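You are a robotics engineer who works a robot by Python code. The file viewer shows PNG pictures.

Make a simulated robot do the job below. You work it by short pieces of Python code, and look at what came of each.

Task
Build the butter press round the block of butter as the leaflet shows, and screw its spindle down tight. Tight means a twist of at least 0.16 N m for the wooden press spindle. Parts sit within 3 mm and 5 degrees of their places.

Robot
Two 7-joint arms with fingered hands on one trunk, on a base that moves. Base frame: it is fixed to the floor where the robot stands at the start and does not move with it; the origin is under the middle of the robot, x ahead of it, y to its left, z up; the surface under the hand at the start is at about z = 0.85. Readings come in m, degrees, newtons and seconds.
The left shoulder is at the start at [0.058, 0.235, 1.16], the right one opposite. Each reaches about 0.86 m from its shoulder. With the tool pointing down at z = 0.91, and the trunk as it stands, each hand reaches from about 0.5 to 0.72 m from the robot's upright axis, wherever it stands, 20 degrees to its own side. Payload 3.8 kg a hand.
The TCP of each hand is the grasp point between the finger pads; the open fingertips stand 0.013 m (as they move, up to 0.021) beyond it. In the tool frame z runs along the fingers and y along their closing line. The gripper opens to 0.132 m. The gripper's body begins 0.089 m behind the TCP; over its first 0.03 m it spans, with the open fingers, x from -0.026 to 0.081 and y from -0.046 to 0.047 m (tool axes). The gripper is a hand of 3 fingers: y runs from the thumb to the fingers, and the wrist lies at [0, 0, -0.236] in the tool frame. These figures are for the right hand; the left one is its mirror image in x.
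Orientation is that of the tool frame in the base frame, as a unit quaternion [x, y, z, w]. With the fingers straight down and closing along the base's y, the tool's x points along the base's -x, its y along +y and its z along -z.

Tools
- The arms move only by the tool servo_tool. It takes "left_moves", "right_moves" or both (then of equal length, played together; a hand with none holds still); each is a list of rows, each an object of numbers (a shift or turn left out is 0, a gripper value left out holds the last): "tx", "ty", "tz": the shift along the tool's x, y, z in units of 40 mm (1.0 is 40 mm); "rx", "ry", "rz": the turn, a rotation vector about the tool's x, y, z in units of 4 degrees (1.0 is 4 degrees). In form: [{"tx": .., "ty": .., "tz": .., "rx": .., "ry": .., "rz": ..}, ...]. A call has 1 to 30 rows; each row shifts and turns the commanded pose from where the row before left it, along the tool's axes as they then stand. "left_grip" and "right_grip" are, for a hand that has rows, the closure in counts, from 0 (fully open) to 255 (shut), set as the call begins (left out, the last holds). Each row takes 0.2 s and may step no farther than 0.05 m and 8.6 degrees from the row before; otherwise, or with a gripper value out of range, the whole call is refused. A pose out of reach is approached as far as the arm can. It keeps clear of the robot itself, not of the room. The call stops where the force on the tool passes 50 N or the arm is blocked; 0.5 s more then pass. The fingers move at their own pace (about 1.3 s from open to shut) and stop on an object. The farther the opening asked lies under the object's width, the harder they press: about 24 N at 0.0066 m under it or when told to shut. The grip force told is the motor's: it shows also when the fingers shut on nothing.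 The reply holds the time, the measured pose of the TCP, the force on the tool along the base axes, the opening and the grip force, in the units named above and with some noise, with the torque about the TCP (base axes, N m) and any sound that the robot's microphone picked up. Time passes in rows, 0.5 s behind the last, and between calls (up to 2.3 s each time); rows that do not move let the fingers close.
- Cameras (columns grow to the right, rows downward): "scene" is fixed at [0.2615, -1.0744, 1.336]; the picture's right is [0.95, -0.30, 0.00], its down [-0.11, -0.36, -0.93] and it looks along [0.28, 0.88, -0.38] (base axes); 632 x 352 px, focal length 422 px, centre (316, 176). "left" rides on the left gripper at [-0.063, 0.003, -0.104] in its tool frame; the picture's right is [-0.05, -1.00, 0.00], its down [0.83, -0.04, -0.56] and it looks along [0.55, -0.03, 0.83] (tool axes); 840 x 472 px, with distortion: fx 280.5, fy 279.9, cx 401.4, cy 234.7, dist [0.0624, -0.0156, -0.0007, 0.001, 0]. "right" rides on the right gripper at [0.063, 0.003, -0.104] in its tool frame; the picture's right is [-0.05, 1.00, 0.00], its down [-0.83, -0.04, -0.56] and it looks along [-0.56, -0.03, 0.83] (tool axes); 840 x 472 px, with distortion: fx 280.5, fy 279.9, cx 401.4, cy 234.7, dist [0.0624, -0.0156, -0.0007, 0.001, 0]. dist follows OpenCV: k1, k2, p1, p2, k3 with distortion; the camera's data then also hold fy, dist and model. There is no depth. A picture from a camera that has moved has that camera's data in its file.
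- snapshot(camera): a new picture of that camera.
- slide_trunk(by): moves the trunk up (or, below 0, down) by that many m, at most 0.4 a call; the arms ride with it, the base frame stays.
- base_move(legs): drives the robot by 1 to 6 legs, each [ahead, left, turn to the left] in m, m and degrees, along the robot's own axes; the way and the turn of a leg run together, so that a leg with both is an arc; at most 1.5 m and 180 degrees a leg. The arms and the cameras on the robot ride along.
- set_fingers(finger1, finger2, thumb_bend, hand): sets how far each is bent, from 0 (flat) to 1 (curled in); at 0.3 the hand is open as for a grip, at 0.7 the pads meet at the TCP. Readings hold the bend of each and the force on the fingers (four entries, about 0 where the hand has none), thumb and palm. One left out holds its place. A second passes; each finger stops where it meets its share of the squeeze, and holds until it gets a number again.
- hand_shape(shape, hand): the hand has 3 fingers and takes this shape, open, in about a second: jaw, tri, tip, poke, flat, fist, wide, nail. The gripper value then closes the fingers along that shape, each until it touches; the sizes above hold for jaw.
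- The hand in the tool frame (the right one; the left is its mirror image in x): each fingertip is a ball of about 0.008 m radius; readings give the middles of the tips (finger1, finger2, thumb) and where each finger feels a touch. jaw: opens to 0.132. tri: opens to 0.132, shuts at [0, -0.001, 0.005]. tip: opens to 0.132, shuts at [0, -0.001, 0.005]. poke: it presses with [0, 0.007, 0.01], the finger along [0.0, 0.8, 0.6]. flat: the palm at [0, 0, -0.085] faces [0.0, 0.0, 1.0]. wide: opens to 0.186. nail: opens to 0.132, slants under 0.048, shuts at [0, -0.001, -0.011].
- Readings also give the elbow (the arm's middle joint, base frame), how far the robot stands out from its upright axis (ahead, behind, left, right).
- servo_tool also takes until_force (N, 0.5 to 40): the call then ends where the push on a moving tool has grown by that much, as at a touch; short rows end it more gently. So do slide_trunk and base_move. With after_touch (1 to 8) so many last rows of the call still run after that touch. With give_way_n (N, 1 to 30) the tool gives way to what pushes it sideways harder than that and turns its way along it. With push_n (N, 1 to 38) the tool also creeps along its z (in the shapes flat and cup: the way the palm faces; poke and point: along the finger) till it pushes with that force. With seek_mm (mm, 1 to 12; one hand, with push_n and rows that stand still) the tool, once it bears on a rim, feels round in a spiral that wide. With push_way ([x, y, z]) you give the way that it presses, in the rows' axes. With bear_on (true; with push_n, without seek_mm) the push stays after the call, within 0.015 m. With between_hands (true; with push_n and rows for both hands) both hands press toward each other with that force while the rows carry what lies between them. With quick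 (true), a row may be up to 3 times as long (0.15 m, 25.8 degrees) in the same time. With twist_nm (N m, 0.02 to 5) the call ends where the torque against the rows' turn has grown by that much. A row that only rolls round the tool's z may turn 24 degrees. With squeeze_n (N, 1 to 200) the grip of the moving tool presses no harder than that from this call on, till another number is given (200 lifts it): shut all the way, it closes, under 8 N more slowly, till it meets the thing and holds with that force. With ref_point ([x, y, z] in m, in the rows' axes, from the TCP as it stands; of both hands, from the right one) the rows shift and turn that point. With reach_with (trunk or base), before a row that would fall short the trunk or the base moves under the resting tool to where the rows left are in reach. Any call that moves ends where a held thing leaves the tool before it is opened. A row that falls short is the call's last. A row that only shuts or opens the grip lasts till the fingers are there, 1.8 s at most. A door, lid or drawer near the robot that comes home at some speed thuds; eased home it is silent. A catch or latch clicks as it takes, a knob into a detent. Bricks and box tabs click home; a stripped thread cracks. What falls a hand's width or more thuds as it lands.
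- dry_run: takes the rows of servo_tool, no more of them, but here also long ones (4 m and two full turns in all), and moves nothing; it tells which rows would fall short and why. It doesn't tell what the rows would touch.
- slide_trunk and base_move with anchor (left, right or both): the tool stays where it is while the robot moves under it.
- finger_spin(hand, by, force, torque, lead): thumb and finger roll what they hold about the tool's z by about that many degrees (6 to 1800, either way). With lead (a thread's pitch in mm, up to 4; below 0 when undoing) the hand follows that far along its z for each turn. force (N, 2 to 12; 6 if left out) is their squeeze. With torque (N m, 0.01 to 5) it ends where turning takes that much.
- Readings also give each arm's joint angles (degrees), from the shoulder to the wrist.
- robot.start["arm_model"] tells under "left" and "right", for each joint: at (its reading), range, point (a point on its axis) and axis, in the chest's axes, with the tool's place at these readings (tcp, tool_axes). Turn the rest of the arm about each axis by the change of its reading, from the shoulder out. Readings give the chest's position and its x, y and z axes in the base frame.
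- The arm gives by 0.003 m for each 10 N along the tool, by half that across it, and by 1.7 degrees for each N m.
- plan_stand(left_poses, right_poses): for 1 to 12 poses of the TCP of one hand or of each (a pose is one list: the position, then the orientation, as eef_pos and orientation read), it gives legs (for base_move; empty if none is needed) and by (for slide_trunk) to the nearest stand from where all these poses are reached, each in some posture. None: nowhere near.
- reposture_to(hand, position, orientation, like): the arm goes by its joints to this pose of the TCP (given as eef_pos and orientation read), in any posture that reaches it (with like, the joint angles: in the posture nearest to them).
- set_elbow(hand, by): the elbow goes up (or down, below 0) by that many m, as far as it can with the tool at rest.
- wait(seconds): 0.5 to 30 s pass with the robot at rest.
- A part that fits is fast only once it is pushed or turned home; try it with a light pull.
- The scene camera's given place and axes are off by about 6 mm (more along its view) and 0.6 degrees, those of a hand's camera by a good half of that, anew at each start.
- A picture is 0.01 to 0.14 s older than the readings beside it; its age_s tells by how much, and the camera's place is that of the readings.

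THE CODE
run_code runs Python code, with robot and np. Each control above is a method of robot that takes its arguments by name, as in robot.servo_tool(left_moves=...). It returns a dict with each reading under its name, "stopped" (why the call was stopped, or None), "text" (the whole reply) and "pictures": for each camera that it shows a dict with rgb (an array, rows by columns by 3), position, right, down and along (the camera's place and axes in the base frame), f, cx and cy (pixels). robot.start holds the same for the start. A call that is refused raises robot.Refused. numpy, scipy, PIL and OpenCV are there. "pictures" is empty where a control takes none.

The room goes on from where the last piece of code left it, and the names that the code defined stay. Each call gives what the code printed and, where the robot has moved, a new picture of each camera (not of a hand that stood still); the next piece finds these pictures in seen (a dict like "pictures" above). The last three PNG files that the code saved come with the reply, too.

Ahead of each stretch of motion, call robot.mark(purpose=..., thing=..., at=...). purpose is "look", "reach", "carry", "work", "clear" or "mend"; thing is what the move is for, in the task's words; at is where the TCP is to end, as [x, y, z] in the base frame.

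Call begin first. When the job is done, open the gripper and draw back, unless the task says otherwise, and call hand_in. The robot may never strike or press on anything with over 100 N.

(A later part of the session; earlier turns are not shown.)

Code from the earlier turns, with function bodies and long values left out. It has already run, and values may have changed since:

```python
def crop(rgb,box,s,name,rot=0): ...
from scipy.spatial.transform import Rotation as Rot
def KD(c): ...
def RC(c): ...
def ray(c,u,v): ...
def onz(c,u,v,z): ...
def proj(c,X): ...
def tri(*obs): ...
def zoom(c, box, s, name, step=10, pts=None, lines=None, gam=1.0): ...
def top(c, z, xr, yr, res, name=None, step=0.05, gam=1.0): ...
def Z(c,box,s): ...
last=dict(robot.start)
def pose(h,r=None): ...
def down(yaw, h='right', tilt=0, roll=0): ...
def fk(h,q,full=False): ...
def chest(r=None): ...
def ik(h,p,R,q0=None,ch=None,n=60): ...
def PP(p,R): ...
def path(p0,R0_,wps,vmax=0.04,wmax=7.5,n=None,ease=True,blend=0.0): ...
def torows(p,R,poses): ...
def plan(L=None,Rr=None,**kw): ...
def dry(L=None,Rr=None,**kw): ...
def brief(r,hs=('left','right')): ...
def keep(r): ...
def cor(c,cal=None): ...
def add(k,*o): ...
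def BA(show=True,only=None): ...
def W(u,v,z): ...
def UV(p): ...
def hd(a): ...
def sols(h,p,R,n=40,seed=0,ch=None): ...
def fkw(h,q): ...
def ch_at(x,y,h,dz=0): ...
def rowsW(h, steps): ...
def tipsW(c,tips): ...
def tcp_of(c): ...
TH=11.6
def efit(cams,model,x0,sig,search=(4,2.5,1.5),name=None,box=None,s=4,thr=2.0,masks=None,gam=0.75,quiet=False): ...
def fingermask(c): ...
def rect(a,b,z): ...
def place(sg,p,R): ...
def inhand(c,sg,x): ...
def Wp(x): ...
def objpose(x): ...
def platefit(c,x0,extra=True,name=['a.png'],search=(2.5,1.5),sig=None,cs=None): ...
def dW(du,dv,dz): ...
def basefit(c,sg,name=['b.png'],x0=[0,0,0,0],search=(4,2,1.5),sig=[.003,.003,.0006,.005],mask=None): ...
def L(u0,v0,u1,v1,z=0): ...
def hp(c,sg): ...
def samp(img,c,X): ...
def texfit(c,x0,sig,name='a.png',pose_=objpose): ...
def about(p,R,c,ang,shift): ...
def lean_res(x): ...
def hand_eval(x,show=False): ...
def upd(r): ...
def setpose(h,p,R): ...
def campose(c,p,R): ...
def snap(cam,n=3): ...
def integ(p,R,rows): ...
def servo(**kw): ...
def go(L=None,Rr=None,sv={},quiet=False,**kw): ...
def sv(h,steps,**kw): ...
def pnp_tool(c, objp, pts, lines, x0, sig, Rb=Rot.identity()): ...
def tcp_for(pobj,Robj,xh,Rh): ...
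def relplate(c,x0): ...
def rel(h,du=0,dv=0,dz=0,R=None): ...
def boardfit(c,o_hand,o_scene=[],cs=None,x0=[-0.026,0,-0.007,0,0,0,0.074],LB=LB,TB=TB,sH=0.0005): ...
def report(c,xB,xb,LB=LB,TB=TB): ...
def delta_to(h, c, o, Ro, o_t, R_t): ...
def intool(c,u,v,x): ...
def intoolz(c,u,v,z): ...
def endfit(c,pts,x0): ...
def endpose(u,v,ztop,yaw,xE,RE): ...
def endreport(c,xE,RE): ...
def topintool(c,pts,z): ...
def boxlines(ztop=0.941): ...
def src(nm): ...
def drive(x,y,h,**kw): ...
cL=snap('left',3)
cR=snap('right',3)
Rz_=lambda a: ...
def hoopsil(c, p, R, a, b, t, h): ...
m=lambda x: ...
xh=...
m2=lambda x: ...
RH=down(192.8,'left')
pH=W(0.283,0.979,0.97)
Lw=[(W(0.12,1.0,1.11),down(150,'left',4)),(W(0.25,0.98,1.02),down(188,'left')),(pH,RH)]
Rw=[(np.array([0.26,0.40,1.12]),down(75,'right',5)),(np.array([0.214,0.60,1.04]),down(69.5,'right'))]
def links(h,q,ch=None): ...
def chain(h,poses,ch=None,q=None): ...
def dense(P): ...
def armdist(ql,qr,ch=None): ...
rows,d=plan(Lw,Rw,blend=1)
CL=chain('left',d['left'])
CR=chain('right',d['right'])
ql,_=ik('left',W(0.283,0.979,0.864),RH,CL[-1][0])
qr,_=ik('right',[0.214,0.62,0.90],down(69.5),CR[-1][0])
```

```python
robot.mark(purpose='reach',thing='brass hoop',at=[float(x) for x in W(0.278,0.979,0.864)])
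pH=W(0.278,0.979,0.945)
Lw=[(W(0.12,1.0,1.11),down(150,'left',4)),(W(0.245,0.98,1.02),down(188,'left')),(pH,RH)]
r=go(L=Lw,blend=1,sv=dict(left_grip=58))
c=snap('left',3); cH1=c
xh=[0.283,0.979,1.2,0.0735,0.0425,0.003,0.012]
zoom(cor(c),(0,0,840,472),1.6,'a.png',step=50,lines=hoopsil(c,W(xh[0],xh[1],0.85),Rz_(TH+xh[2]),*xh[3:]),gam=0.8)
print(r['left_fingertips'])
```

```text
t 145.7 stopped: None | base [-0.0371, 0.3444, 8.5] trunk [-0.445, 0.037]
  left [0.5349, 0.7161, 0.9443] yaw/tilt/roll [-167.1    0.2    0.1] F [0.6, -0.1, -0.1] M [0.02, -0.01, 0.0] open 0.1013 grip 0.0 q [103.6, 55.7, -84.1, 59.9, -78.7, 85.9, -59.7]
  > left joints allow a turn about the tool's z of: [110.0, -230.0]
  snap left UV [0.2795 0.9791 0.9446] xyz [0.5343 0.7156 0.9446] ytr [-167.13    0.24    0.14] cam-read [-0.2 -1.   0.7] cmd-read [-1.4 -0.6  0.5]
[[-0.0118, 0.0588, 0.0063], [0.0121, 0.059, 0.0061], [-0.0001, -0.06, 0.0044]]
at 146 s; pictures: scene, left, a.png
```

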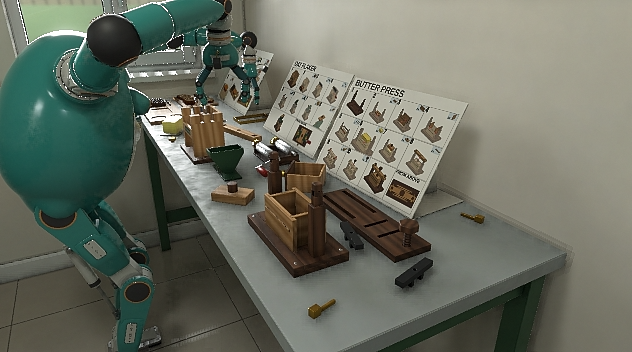

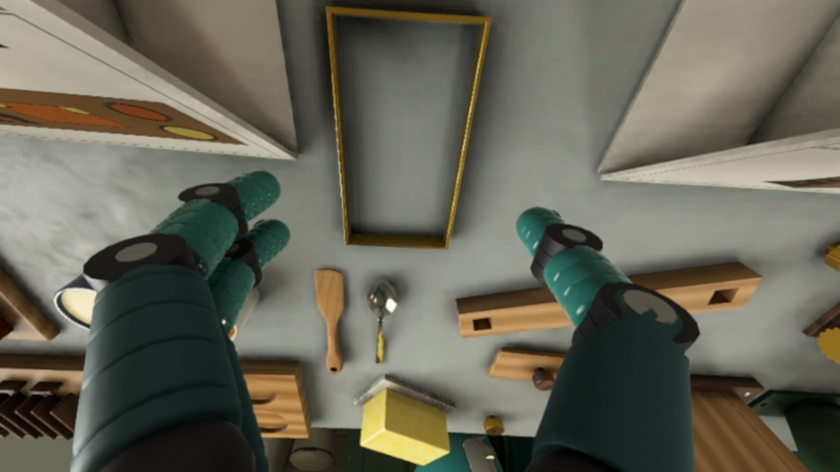

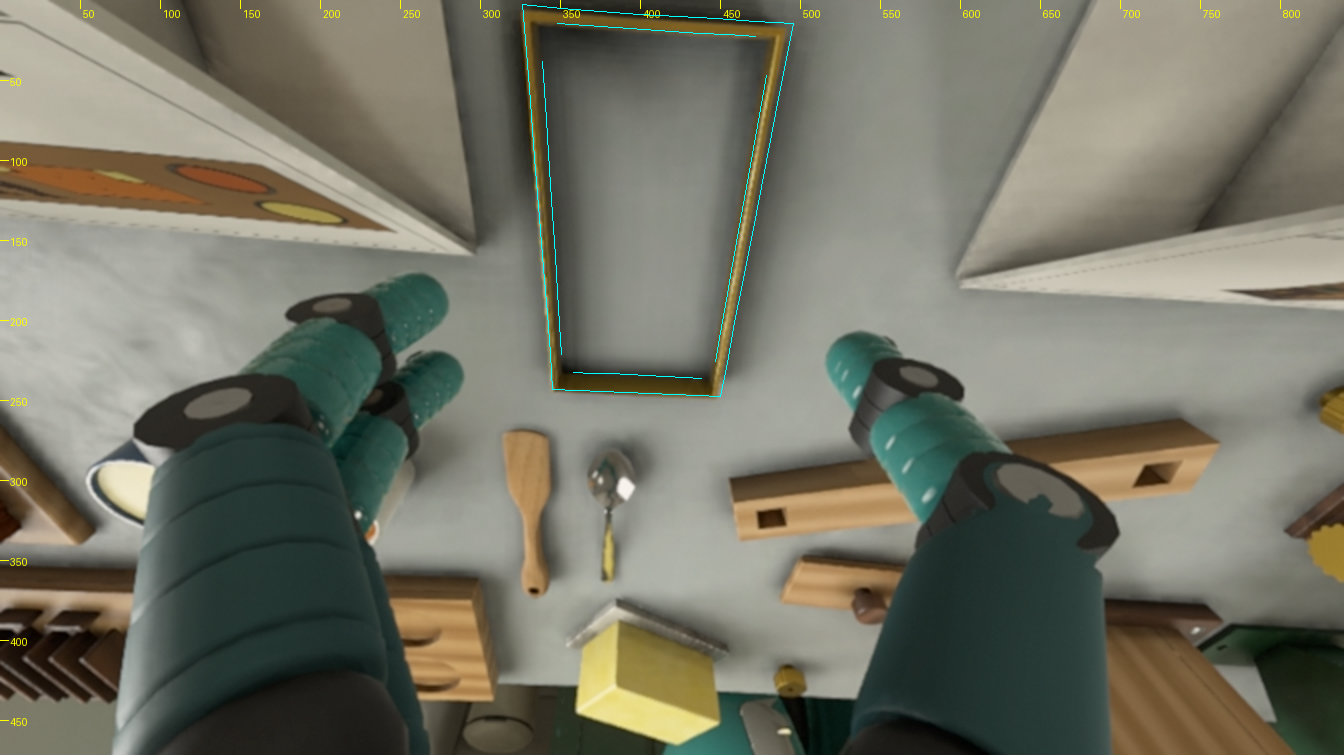

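```python
c=cH1
zoom(cor(c),(310,0,510,130),6,'a.png',step=20,gam=0.6)
zoom(cor(c),(310,130,510,260),6,'b.png',step=20,gam=0.6)
for nm,uv in dict(leaf3=(297,158),leaf2=(598,178),leaf3base=(276,0)).items(): print(nm,UV(onz(cor(c),*uv,0.85)))
```

```text
leaf3 [0.2713 1.0529 0.85  ]
leaf2 [0.2719 0.8373 0.85  ]
leaf3base [0.3551 1.0515 0.85  ]
at 146 s; pictures: a.png, b.png
```

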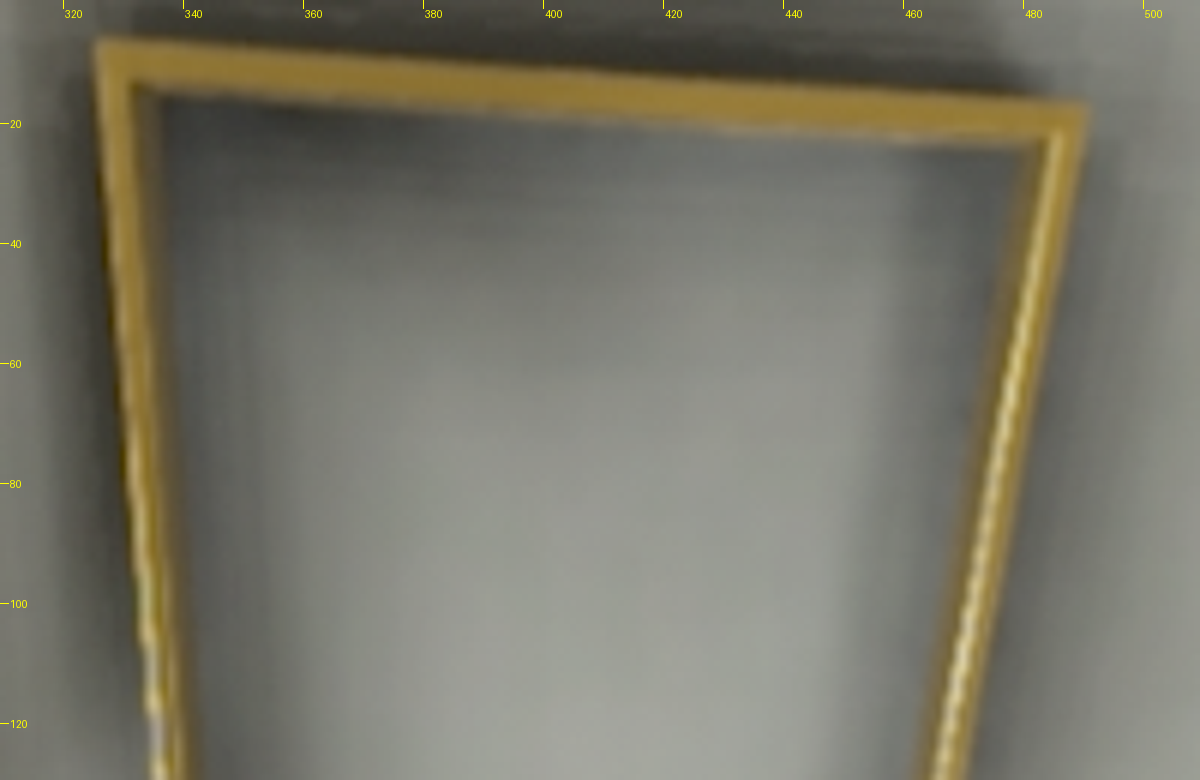

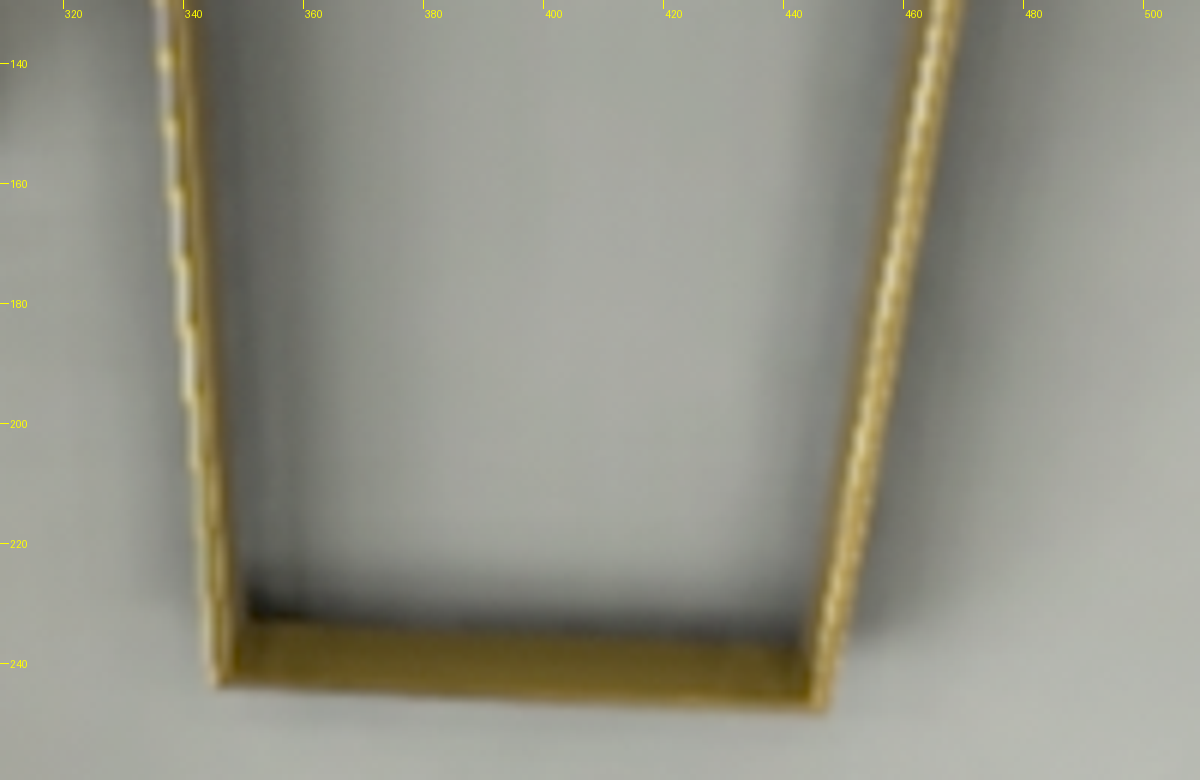

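```python
Za=Z(cor(c),(310,0),6); Zb=Z(cor(c),(310,130),6)
P=np.array([UV(onz(*q,0.862)) for q in[Za(95,38),Za(1090,104),Zb(828,714),Zb(210,688)]]); print(P,P.mean(0))
print([np.linalg.norm(P[i]-P[(i+1)%4]) for i in range(4)], np.degrees(np.arctan2(*(P[0]+P[1]-P[2]-P[3])[[1,0]])))
print([UV(onz(*q,0.862)) for q in[Za(131,84),Za(1050,135)]])
print([UV(onz(*q,0.85)) for q in[Za(160,93),Za(1025,145),Zb(805,650),Zb(248,622)]])
```

```text
[[0.3543 1.0234 0.862 ]
 [0.3562 0.94   0.862 ]
 [0.2094 0.9369 0.862 ]
 [0.2073 1.0204 0.862 ]] [0.2818 0.9802 0.862 ]
[np.float64(0.08348341177010896), np.float64(0.14681903159759538), np.float64(0.08352494937652935), np.float64(0.14703455759533512)] 1.1965838349620932
[array([0.3517, 1.0207, 0.862 ]), array([0.354 , 0.9428, 0.862 ])]
[array([0.3518, 1.0205, 0.85  ]), array([0.3538, 0.9422, 0.85  ]), array([0.2115, 0.9389, 0.85  ]), array([0.2103, 1.0171, 0.85  ])]
at 146 s; pictures: none, as the robot has not moved
```

```python
def intoolx(c,uv,x):
    cc=cor(c); p,R=c['tcp']; a=np.array(cc['position']); b=onz(cc,uv[0],uv[1],a[2]-0.1)
    a=R.inv().apply(a-p); b=R.inv().apply(b-p); t=(x-a[0])/(b[0]-a[0]); return a+t*(b-a)
for nm,uv in dict(k_dist=(206,192),k_dist_out=(179,195),k_mid=(137,252),k_mid_out=(83,268),tip=(258,192)).items(): print(nm,[intoolx(c,uv,x) for x in(-0.012,-0.022)])
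# leaflet 3 right edge, taken to lie in the plane v=1.052
def onv(c,uv,v):
    cc=cor(c); a=np.array(cc['position']); b=onz(cc,uv[0],uv[1],a[2]-0.1); a=UV(a); b=UV(b); t=(v-a[1])/(b[1]-a[1]); return a+t*(b-a)
for uv in[(297,158),(200,95),(100,32)]: print(onv(c,uv,1.0525))
```

```text
k_dist [array([-0.012,  0.076, -0.001]), array([-0.022 ,  0.0618, -0.0207])]
k_dist_out [array([-0.012 ,  0.0834, -0.0047]), array([-0.022 ,  0.0677, -0.0236])]
k_mid [array([-0.012 ,  0.0724, -0.0389]), array([-0.022 ,  0.0589, -0.0511])]
k_mid_out [array([-0.012 ,  0.0796, -0.0459]), array([-0.022 ,  0.0647, -0.0568])]
tip [array([-0.012 ,  0.0579,  0.0015]), array([-0.022 ,  0.0472, -0.0186])]
[0.2718 1.0525 0.8512]
[0.3221 1.0525 0.9359]
[0.3387 1.0525 0.9646]
at 146 s; pictures: none, as the robot has not moved
```

```python
for ro in(-0.8,0.8):
    R=down(192.8,'left',0,ro); print(ro,R.apply([0,-0.06,0.0044])[2],R.apply([0,0.059,0.0062])[2])
ro=min((-0.8,0.8),key=lambda ro:abs(down(192.8,'left',0,ro).apply([0,-0.119,-0.0018])[2]))
RH=down(192.8,'left',0,ro)
r=go(L=[(W(0.2765,0.9795,0.870),RH)],sv=dict(left_grip=68),vmax=0.025)
if not r['stopped']:
    r=sv('left',[dW(0,0,-0.002)]*5,until_force=2.0)
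c=snap('left',2)
```

```text
-0.8 -0.005237301925989655 -0.005375627008848115
0.8 -0.0035618402852922227 -0.007023164288867257
t 147.0 stopped: None | base [-0.0371, 0.3444, 8.5] trunk [-0.445, 0.037]
  left [0.5314, 0.7135, 0.8694] yaw/tilt/roll [-167.3   -0.1   -0.9] F [-0.7, -0.6, 0.1] M [0.0, 0.02, -0.01] open 0.0963 grip 0.1 q [97.5, 53.5, -87.3, 61.0, -80.7, 77.6, -58.4]
  > left joints allow a turn about the tool's z of: [110.0, -230.0]
t 148.4 stopped: stopped in row 5 (left hand): the force on the tool changed by as much as was asked; the commanded pose now lies on the row's line, as far along as the tool got | base [-0.0371, 0.3443, 8.5] trunk [-0.445, 0.036]
  left [0.5302, 0.7139, 0.8635] yaw/tilt/roll [-167.3   -0.1   -0.8] F [0.0, -0.7, -0.7] M [-0.01, 0.01, 0.01] open 0.0962 grip 0.1 q [97.0, 53.5, -87.3, 61.2, -80.9, 77.1, -58.3]
  > left joints allow a turn about the tool's z of: [110.0, -230.0]
  > stopped in row 5 (left hand): the force on the tool changed by as much as was asked; the commanded pose now lies on the row's line, as far along as the tool got
   UV [0.2751 0.9783 0.8635] tips [[-0.0114, 0.0565, 0.0051], [0.0121, 0.056, 0.0056], [-0.0006, -0.0575, 0.0041]] ff [1.0, 0.0, 0.0, 0.0, 0.0, 0.1]
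  snap left UV [0.2749 0.9783 0.8635] xyz [0.53   0.7139 0.8635] ytr [-167.21   -0.06   -0.79] cam-read [-0.7  0.1  0.1] cmd-read
at 148 s; pictures: scene, left
```

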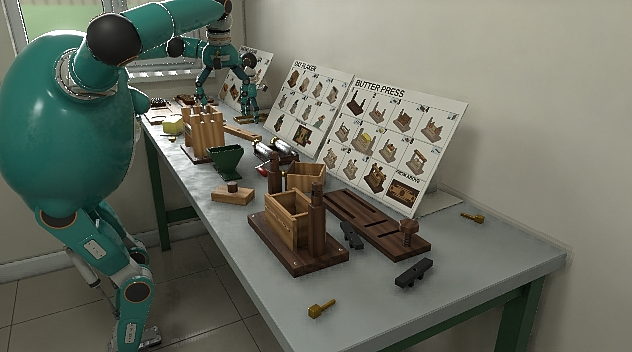

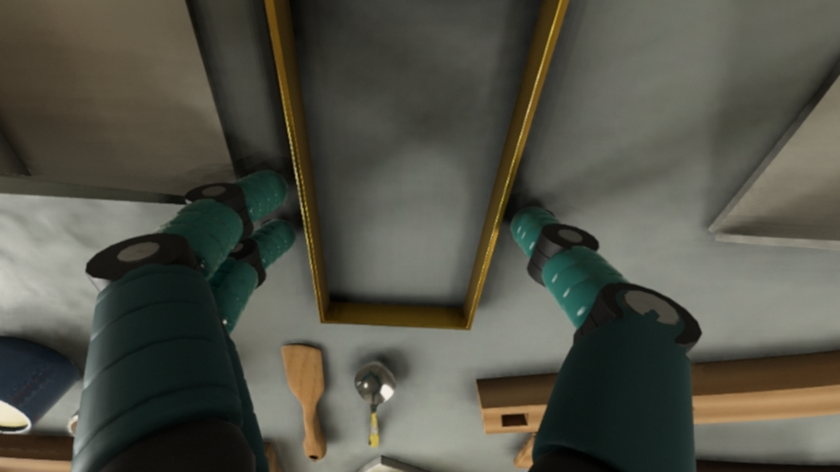

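```python
r=sv('left',[dW(0,0,0)]*3,grip=255,squeeze_n=12)
robot.mark(purpose='carry',thing='brass hoop',at=[float(x) for x in W(0,0,0.93)])
if 0.075<r['left_opening']<0.088:
    r=sv('left',[dW(0,0,0.004),dW(0,0,0.008),dW(-0.002,0,0.012),dW(-0.004,0,0.012)])
c=snap('left',3); cH2=c
```

```text
t 150.1 stopped: None | base [-0.0371, 0.3443, 8.5] trunk [-0.445, 0.036]
  left [0.5304, 0.7141, 0.8637] yaw/tilt/roll [-167.3   -0.1   -0.8] F [0.1, 0.3, -0.4] M [-0.02, -0.01, 0.0] open 0.0762 grip 12.5 q [97.0, 53.5, -87.3, 61.1, -80.9, 77.1, -58.3]
  > left joints allow a turn about the tool's z of: [110.0, -230.0]
   UV [0.275  0.9784 0.8636] tips [[-0.0127, 0.0453, 0.0057], [0.012, 0.0446, 0.0057], [0.0002, -0.0503, 0.0049]] ff [6.3, 5.9, 0.0, 0.0, 11.9, 0.0]
t 151.3 stopped: None | base [-0.0371, 0.3444, 8.5] trunk [-0.445, 0.036]
  left [0.5239, 0.7138, 0.9014] yaw/tilt/roll [-167.3   -0.1   -0.8] F [-0.3, 0.4, -1.1] M [-0.08, 0.03, 0.01] open 0.0756 grip 12.1 q [99.9, 56.4, -86.4, 64.8, -80.2, 80.3, -56.8]
  > left joints allow a turn about the tool's z of: [110.0, -230.0]
   UV [0.269  0.9787 0.9001] tips [[-0.0127, 0.0453, 0.0057], [0.012, 0.0446, 0.0057], [0.0002, -0.0503, 0.0049]] ff [6.3, 5.9, 0.0, 0.0, 12.1, 0.1]
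  snap left UV [0.269  0.9792 0.9004] xyz [0.524  0.7136 0.9004] ytr [-167.16   -0.11   -0.82] cam-read [-0.   0.3 -2.3] cmd-read [ 0.2 -0.7 -1.3]
at 151 s; pictures: scene, left
```

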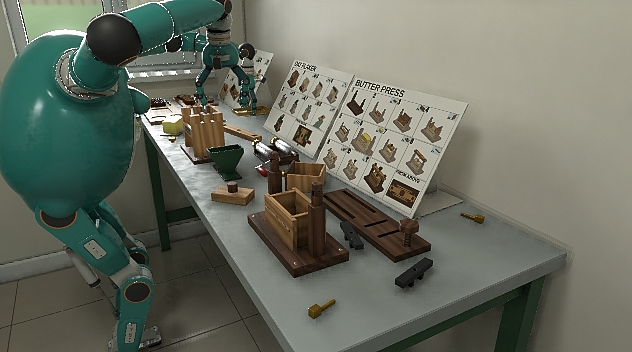

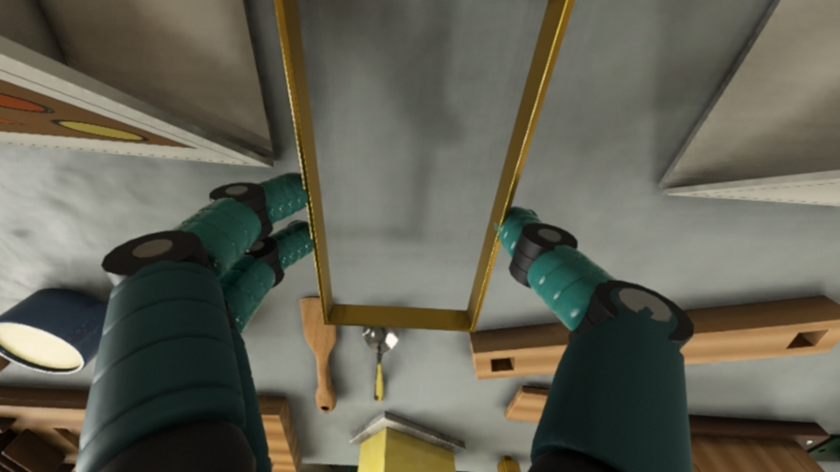

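```python
zoom(cor(c),(260,140,580,350),4,'a.png',step=20,gam=0.6)
p,R=c['tcp']
def yel(c):
    a=np.asarray(c['rgb'],np.float32); y=(a[...,0]-a[...,2])/(a[...,0]+a[...,2]+20); d=dict(c); d['rgb']=np.repeat((np.clip(y*1.6,0,1)**2*255)[...,None],3,2); return d
Rb=R.inv()*Rz_(TH+1.2)
HD=(0.0735,0.0418,0.0027,0.012)
def hooppose(c,x):
    p,R=c['tcp']; return p+R.apply(x[:3]),R*Rot.from_rotvec(x[3:6])*RbH
RbH=down(0,'left').inv()*Rz_(180)
x0=[-0.007,-0.002,0.0135,0,0,0]
cy=yel(c)
mask=fingermask(c)
xH=efit([cy],lambda x:(hoopsil(c,*hooppose(c,x),*HD),),x0,[.003,.003,.002,.02,.03,.02],search=(4,2,1.5),masks=[mask],thr=8)
zoom(cor(c),(250,0,600,350),3,'b.png',step=20,gam=0.7,lines=hoopsil(c,*hooppose(c,xH),*HD))
print(np.degrees(xH[3:]))
```

```text
fit [-0.0073 -0.0019  0.0138  0.0094  0.0184  0.0003] n 164 med|e| 0.39 sd [0.0003 0.     0.0001 0.0025 0.0026 0.001 ]
[0.5368 1.0563 0.0192]
at 151 s; pictures: a.png, b.png
```

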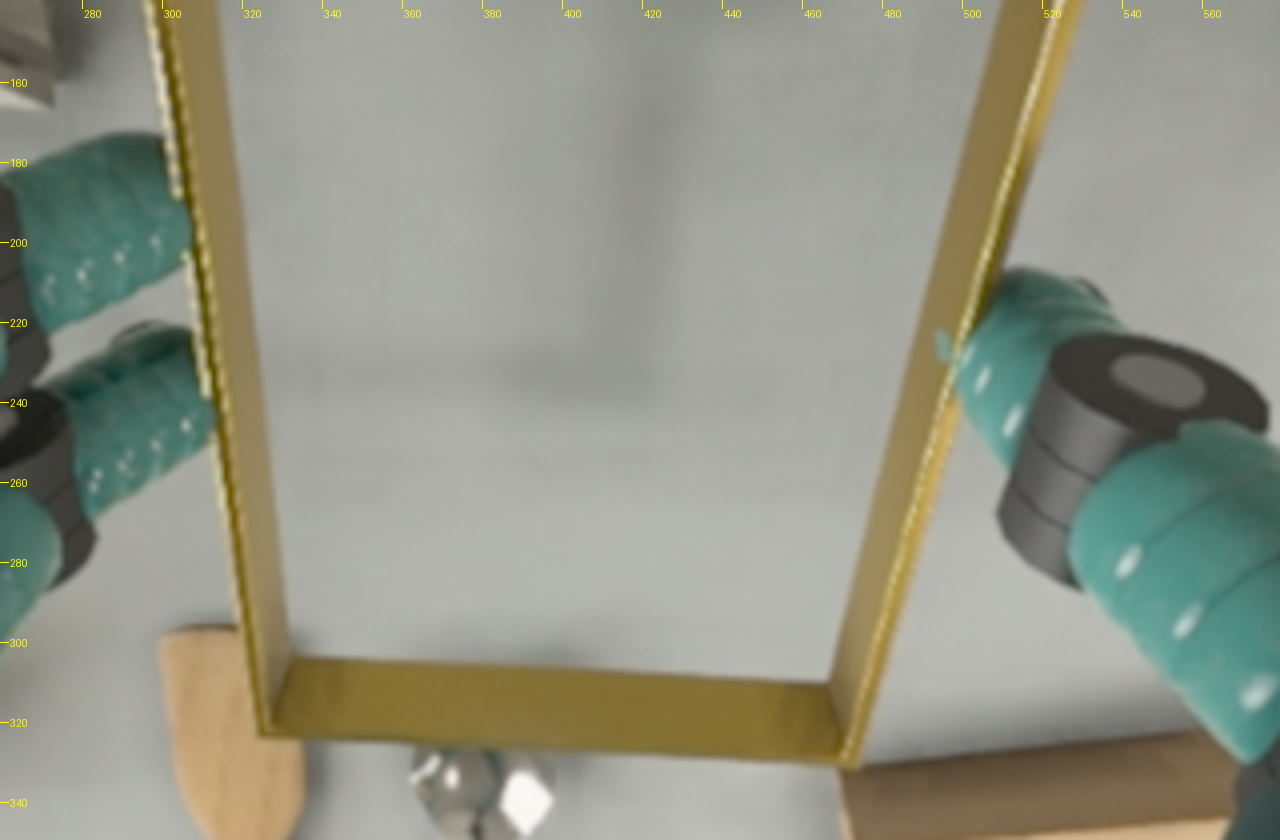

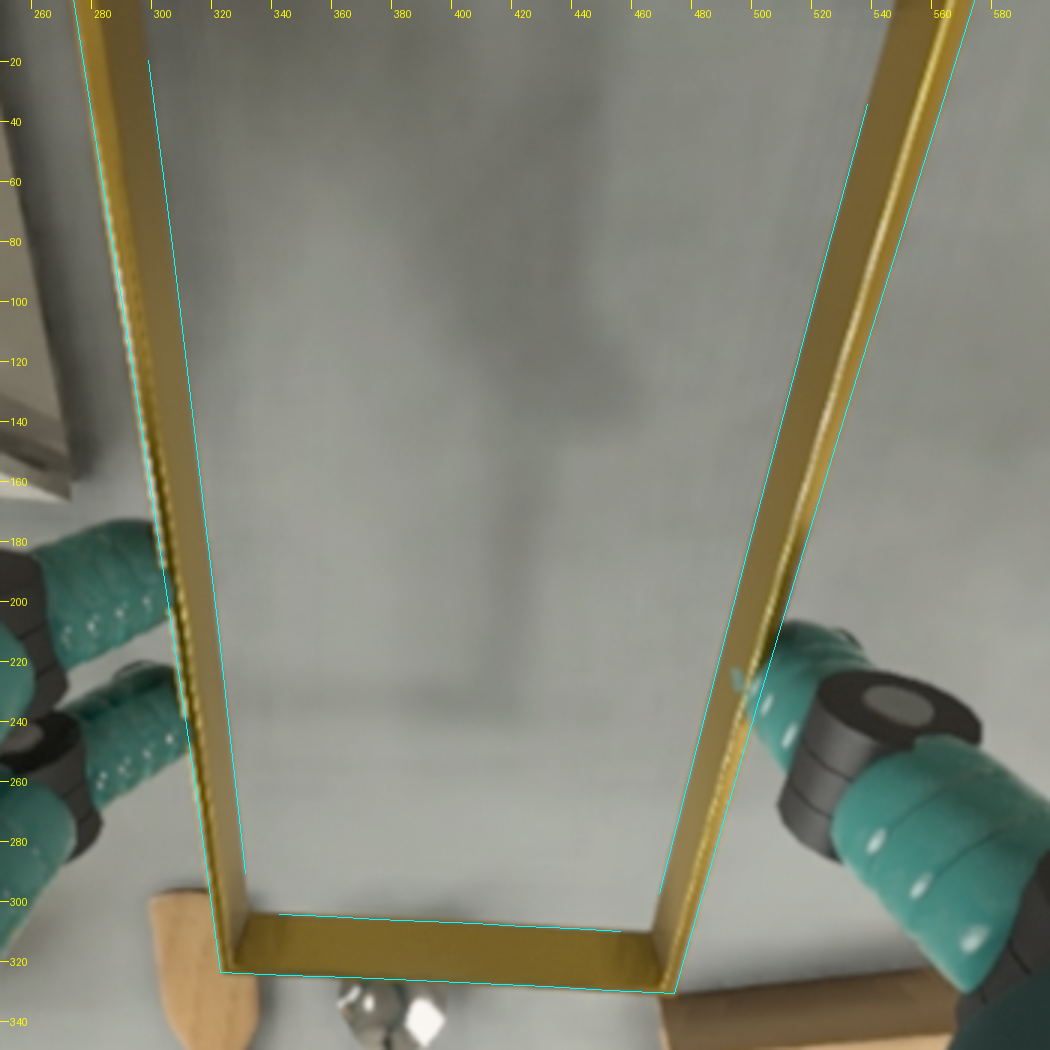

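```python
qr,_=ik('right',[0.214,0.62,0.90],down(69.5),CR[-1][0])
qr2=CR[-1][0]
for pk in[(0.40,0.85,1.10),(0.36,0.90,1.10),(0.30,0.92,1.12),(0.33,0.88,1.12),(0.25,0.9,1.12)]:
    Lw=[(W(0.235,0.99,0.98),down(200,'left')),(np.array(pk),down(270,'left'))]
    rows,d=plan(Lw,None,blend=1); CLp=chain('left',d['left'])
    print(pk,UV(pk),CLp[-1],armdist(CLp[-1][0],qr)[0],armdist(CLp[-1][0],qr2)[0],links('left',CLp[-1][0])[1])
zoom(cor(cH1),(330,360,560,472),5,'a.png',step=20,gam=0.7)
```

```text
(0.4, 0.85, 1.1) [0.175  1.1378 1.1   ] (array([122.5,  86. , -94.9,  77.2, -70.2,  97.9,   7.5]), 0.0002) 0.211 0.205 [0.1053 0.8609 1.2857]
(0.36, 0.9, 1.1) [0.1458 1.1948 1.1   ] (array([122.2,  93.4, -95.3,  78.1, -71.7,  99.2,   1. ]), 0.0) 0.221 0.218 [0.0673 0.8772 1.2795]
(0.3, 0.92, 1.12) [0.0911 1.2264 1.12  ] (array([127.4, 103.1, -96.2,  84.8, -72.8, 104.1,  -0.6]), 0.0) 0.233 0.229 [0.0136 0.889  1.2754]
(0.33, 0.88, 1.12) [0.1124 1.1812 1.12  ] (array([127.3,  98.1, -95.8,  86.4, -70.9, 102.4,   6. ]), 0.0) 0.228 0.225 [0.04   0.8823 1.2832]
(0.25, 0.9, 1.12) [0.0381 1.2169 1.12  ] (array([128.9, 111.9, -93.6,  97.5, -72.2, 106.8,   4.6]), 0.0) 0.237 0.233 [-0.0337  0.8945  1.2618]
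at 151 s; pictures: a.png
```

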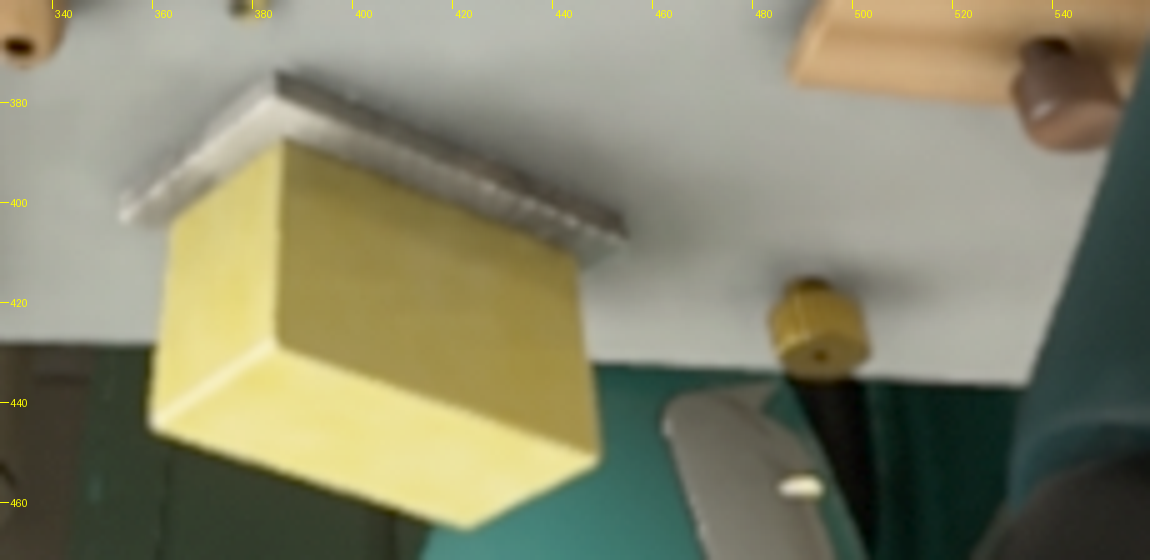

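```python
Lw=[(W(0.245,0.985,0.965),down(194,'left',0,-0.8)),(W(0.20,1.06,1.07),down(230,'left',0,-0.8)),(np.array([0.41,0.82,1.10]),down(270,'left',0,-0.8))]
Rw=[(np.array([0.29,0.33,1.105]),down(76,'right',6)),(np.array([0.235,0.53,1.075]),down(71,'right',2)),(np.array([0.214,0.615,0.985]),down(69.5,'right'))]
rows,d=plan(Lw,Rw,blend=1)
CL=chain('left',d['left']); CR=chain('right',d['right'])
for (ql,_),(qr,_),(p,R) in list(zip(CL,CR,d['right'])): print(armdist(ql,qr)[0],UV(p),links('right',qr)[1],qr)
dry(L=Lw,Rr=Rw,blend=1)
```

```text
0.472 [-0.0175  0.403   1.0898] [ 0.1606 -0.1682  1.2601] [ 95.5 105.3 -54.9 123.1 -59.1  90.8  64.3]
0.472 [-0.0205  0.4374  1.0949] [ 0.1864 -0.158   1.2582] [ 98.3 100.2 -53.5 125.6 -59.1  92.1  73.4]
0.471 [-0.0237  0.4755  1.099 ] [ 0.219  -0.1403  1.2576] [101.8  93.5 -53.  127.7 -59.4  93.2  83.4]
0.47 [-0.0268  0.5136  1.1018] [ 0.2518 -0.1156  1.2597] [105.5  86.2 -53.5 128.8 -59.8  93.8  92.9]
0.47 [-0.0299  0.5517  1.1036] [ 0.2824 -0.084   1.2644] [109.2  78.5 -54.8 128.9 -60.6  94.  101.5]
0.454 [-0.0328  0.5897  1.1046] [ 0.3078 -0.0477  1.271 ] [112.7  70.8 -56.5 128.  -61.5  93.8 109.2]
0.421 [-0.0357  0.6277  1.105 ] [ 0.3275 -0.0077  1.2784] [115.9  63.1 -58.5 126.  -62.6  93.3 115.7]
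0.389 [-0.0385  0.6659  1.1048] [0.3407 0.0341 1.286 ] [118.9  55.6 -60.5 123.  -63.7  92.8 121. ]
0.357 [-0.0413  0.7054  1.1027] [0.3481 0.0781 1.2923] [121.6  48.  -62.6 119.1 -64.9  92.1 125.5]
0.326 [-0.0441  0.7455  1.0985] [0.3498 0.1221 1.2961] [123.9  40.5 -64.6 114.2 -66.2  91.4 128.9]
0.298 [-0.0468  0.7848  1.0924] [0.3463 0.1642 1.2977] [125.9  33.3 -66.4 108.6 -67.4  90.9 131.2]
0.272 [-0.0491  0.8218  1.0847] [0.3391 0.203  1.2959] [127.4  26.5 -67.9 102.5 -68.5  90.5 132.5]
0.249 [-0.0509  0.8552  1.0757] [0.329  0.2371 1.292 ] [128.6  20.3 -69.1  96.2 -69.4  90.2 133. ]
0.23 [-0.0523  0.885   1.0595] [0.3194 0.2669 1.2817] [128.7  14.5 -70.4  90.5 -70.9  89.7 132.9]
0.212 [-0.0535  0.9122  1.0317] [0.3098 0.2946 1.2637] [127.6   8.6 -72.1  85.2 -73.4  88.5 132.7]
0.199 [-0.0542  0.9346  1.0011] [0.3003 0.3168 1.2438] [126.    3.4 -74.   80.2 -75.8  87.2 132.2]
0.192 [-0.0545  0.945   0.985 ] [0.2948 0.3272 1.2333] [125.1   0.8 -75.   77.5 -76.9  86.4 131.7]
rows {'left_moves': 17, 'right_moves': 17} every row is in reach
left fingertips at the last pose, as now bent (base frame): [[0.365, 0.833, 1.096], [0.365, 0.809, 1.096], [0.46, 0.821, 1.096]]
right fingertips at the last pose, as now bent (base frame): [[0.16, 0.62, 0.98], [0.169, 0.643, 0.981], [0.263, 0.595, 0.982]]
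left my ik [123.3  83.  -95.1  78.4 -69.   97.8  11.7] 0.0
right my ik [125.1   0.8 -75.   77.5 -76.9  86.4 131.7] 0.0
at 151 s; pictures: scene
```

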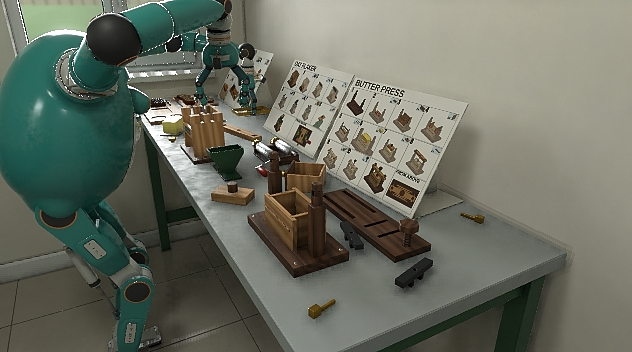

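```python
robot.mark(purpose='reach',thing='block of butter',at=[0.214,0.62,0.903])
r=go(L=Lw,Rr=Rw,blend=1,sv=dict(left_grip=255,squeeze_n=8))
cB1=snap('right',3); cH3=snap('left',3)
print(r['left_fingertips'],r['left_finger forces'],r['right_fingertips'])
```

```text
t 155.3 stopped: None | base [-0.0371, 0.3443, 8.5] trunk [-0.445, 0.036]
  left [0.4108, 0.821, 1.0996] yaw/tilt/roll [-90.2   0.2  -0.6] F [-0.5, 0.3, -1.9] M [-0.02, 0.05, 0.01] open 0.0763 grip 7.9 q [114.5, 82.6, -83.3, 77.9, -72.8, 101.1, 12.4]
  right [0.2132, 0.6124, 0.9868] yaw/tilt/roll [69.5  0.2  0. ] F [-0.5, 0.3, 0.2] M [0.05, 0.03, -0.01] open 0.0866 grip 0.1 q [126.2, 1.6, -77.0, 78.3, -74.9, 84.3, 131.4]
  > left joints allow a turn about the tool's z of: [180.0, -160.0]
  > right joints allow a turn about the tool's z of: [40.0, -300.0]
  snap right UV [-0.0553  0.9428  0.9863] xyz [0.2136 0.6128 0.9863] ytr [69.5   0.15 -0.05] cam-read [ 1.  -1.9 -0.1] cmd-read [ 0.6  1.8 -1.3]
  snap left UV [0.1795 1.1068 1.1   ] xyz [0.4107 0.8206 1.1   ] ytr [-90.21   0.23  -0.71] cam-read [ 0.4 -0.6  1.6] cmd-read [-0.6 -0.7  0.3]
[[-0.0126, 0.0449, 0.0059], [0.012, 0.0446, 0.0057], [0.0002, -0.0503, 0.0049]] [4.5, 4.1, 0.0, 0.0, 8.4, 0.0] [[0.0119, 0.0527, 0.0058], [-0.0124, 0.0525, 0.005], [0.0001, -0.0528, 0.004]]
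at 155 s; pictures: scene, right, left
```

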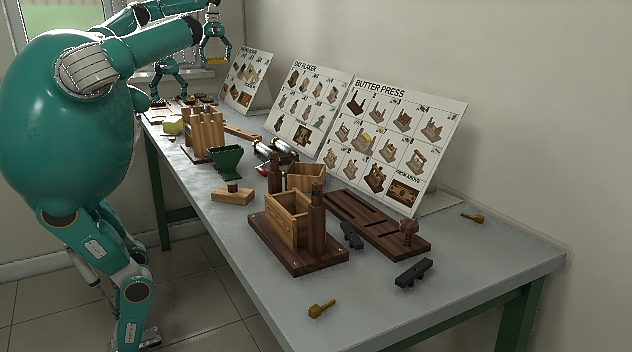

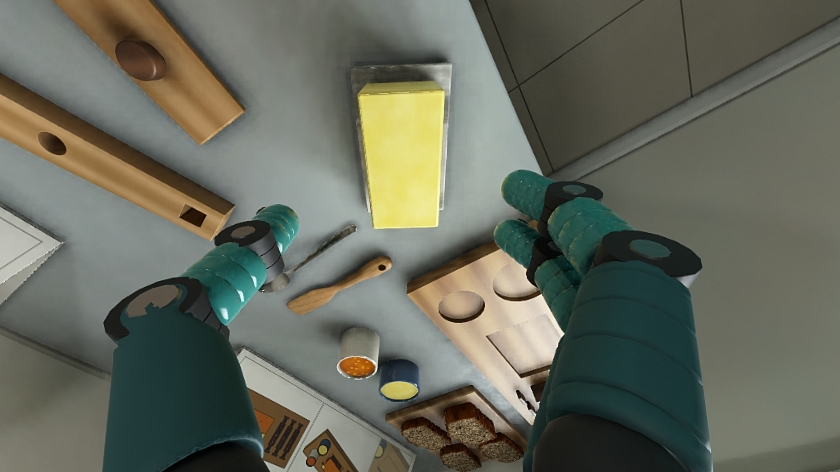

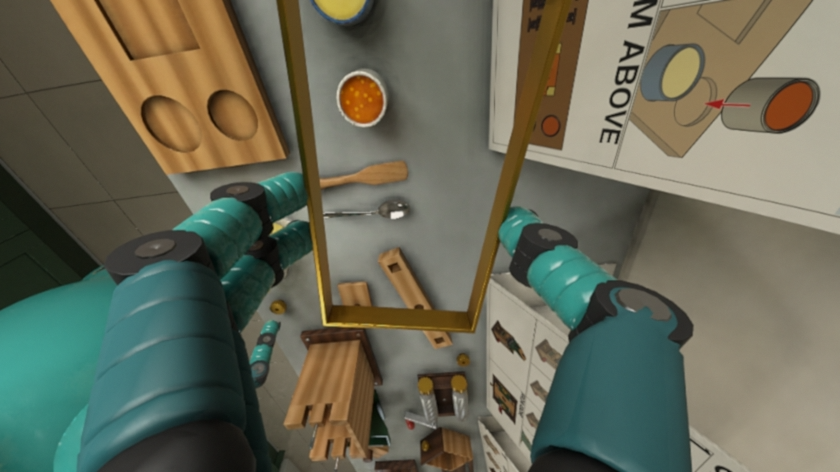

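```python
c=cB1
def butter_segs(p,R,a,b,h):
    return place(rect(a,b,h),p,R)
# top face + near bottom edge in the right picture, and outline in the left picture taken before
def mb(x):
    p=np.array([x[0],x[1],x[6]]); R=Rz_(x[2]); a,b,h=x[3],x[4],x[5]-x[6]
    s1=place(rect(a,b,h)+[((-a,-b,0),(-a,b,0))],p,R)
    s2=place([((-a,-b,h),(a,-b,h)),((-a,b,h),(a,b,h)),((a,-b,h),(a,b,h)),((-a,-b,h),(-a,b,h)),((-a,-b,0),(a,-b,0)),((a,-b,0),(a,b,0)),((-a,-b,0),(-a,-b,h)),((a,b,0),(a,b,h)),((a,-b,0),(a,-b,h))],p+x[7:10],R)
    return (s1,s2)
xb=efit([cB1,cH1],mb,[0.214,0.62,69.5,0.047,0.0245,0.905,0.858,0,0,0],[.005,.005,3,.002,.002,.003,.003,.003,.003,.001],name=['a.png','b.png'],search=(5,2.5,1.5))
for uv,z in[((200,144),0.858),((244,110),0.858),((140,62),0.875),((55,0),0.858),((150,0),0.858)]: print(UV(onz(cor(c),*uv,z)))
```

```text
fit [ 0.2133  0.6213 68.9684  0.047   0.0252  0.9033  0.8577  0.0024 -0.      0.0022] n 251 med|e| 0.39 sd [0.0002 0.0004 0.1118 0.0003 0.0002 0.001  0.0013 0.0023 0.001  0.0005]
a.png (342, 65, 459, 243) 5.617977528089888
b.png (344, 370, 464, 472) 9.803921568627452
[0.0765 0.8575 0.858 ]
[0.0274 0.8607 0.858 ]
[0.0485 0.8102 0.875 ]
[0.07  0.758 0.858]
[0.0226 0.7902 0.858 ]
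at 155 s; pictures: a.png, b.png
```

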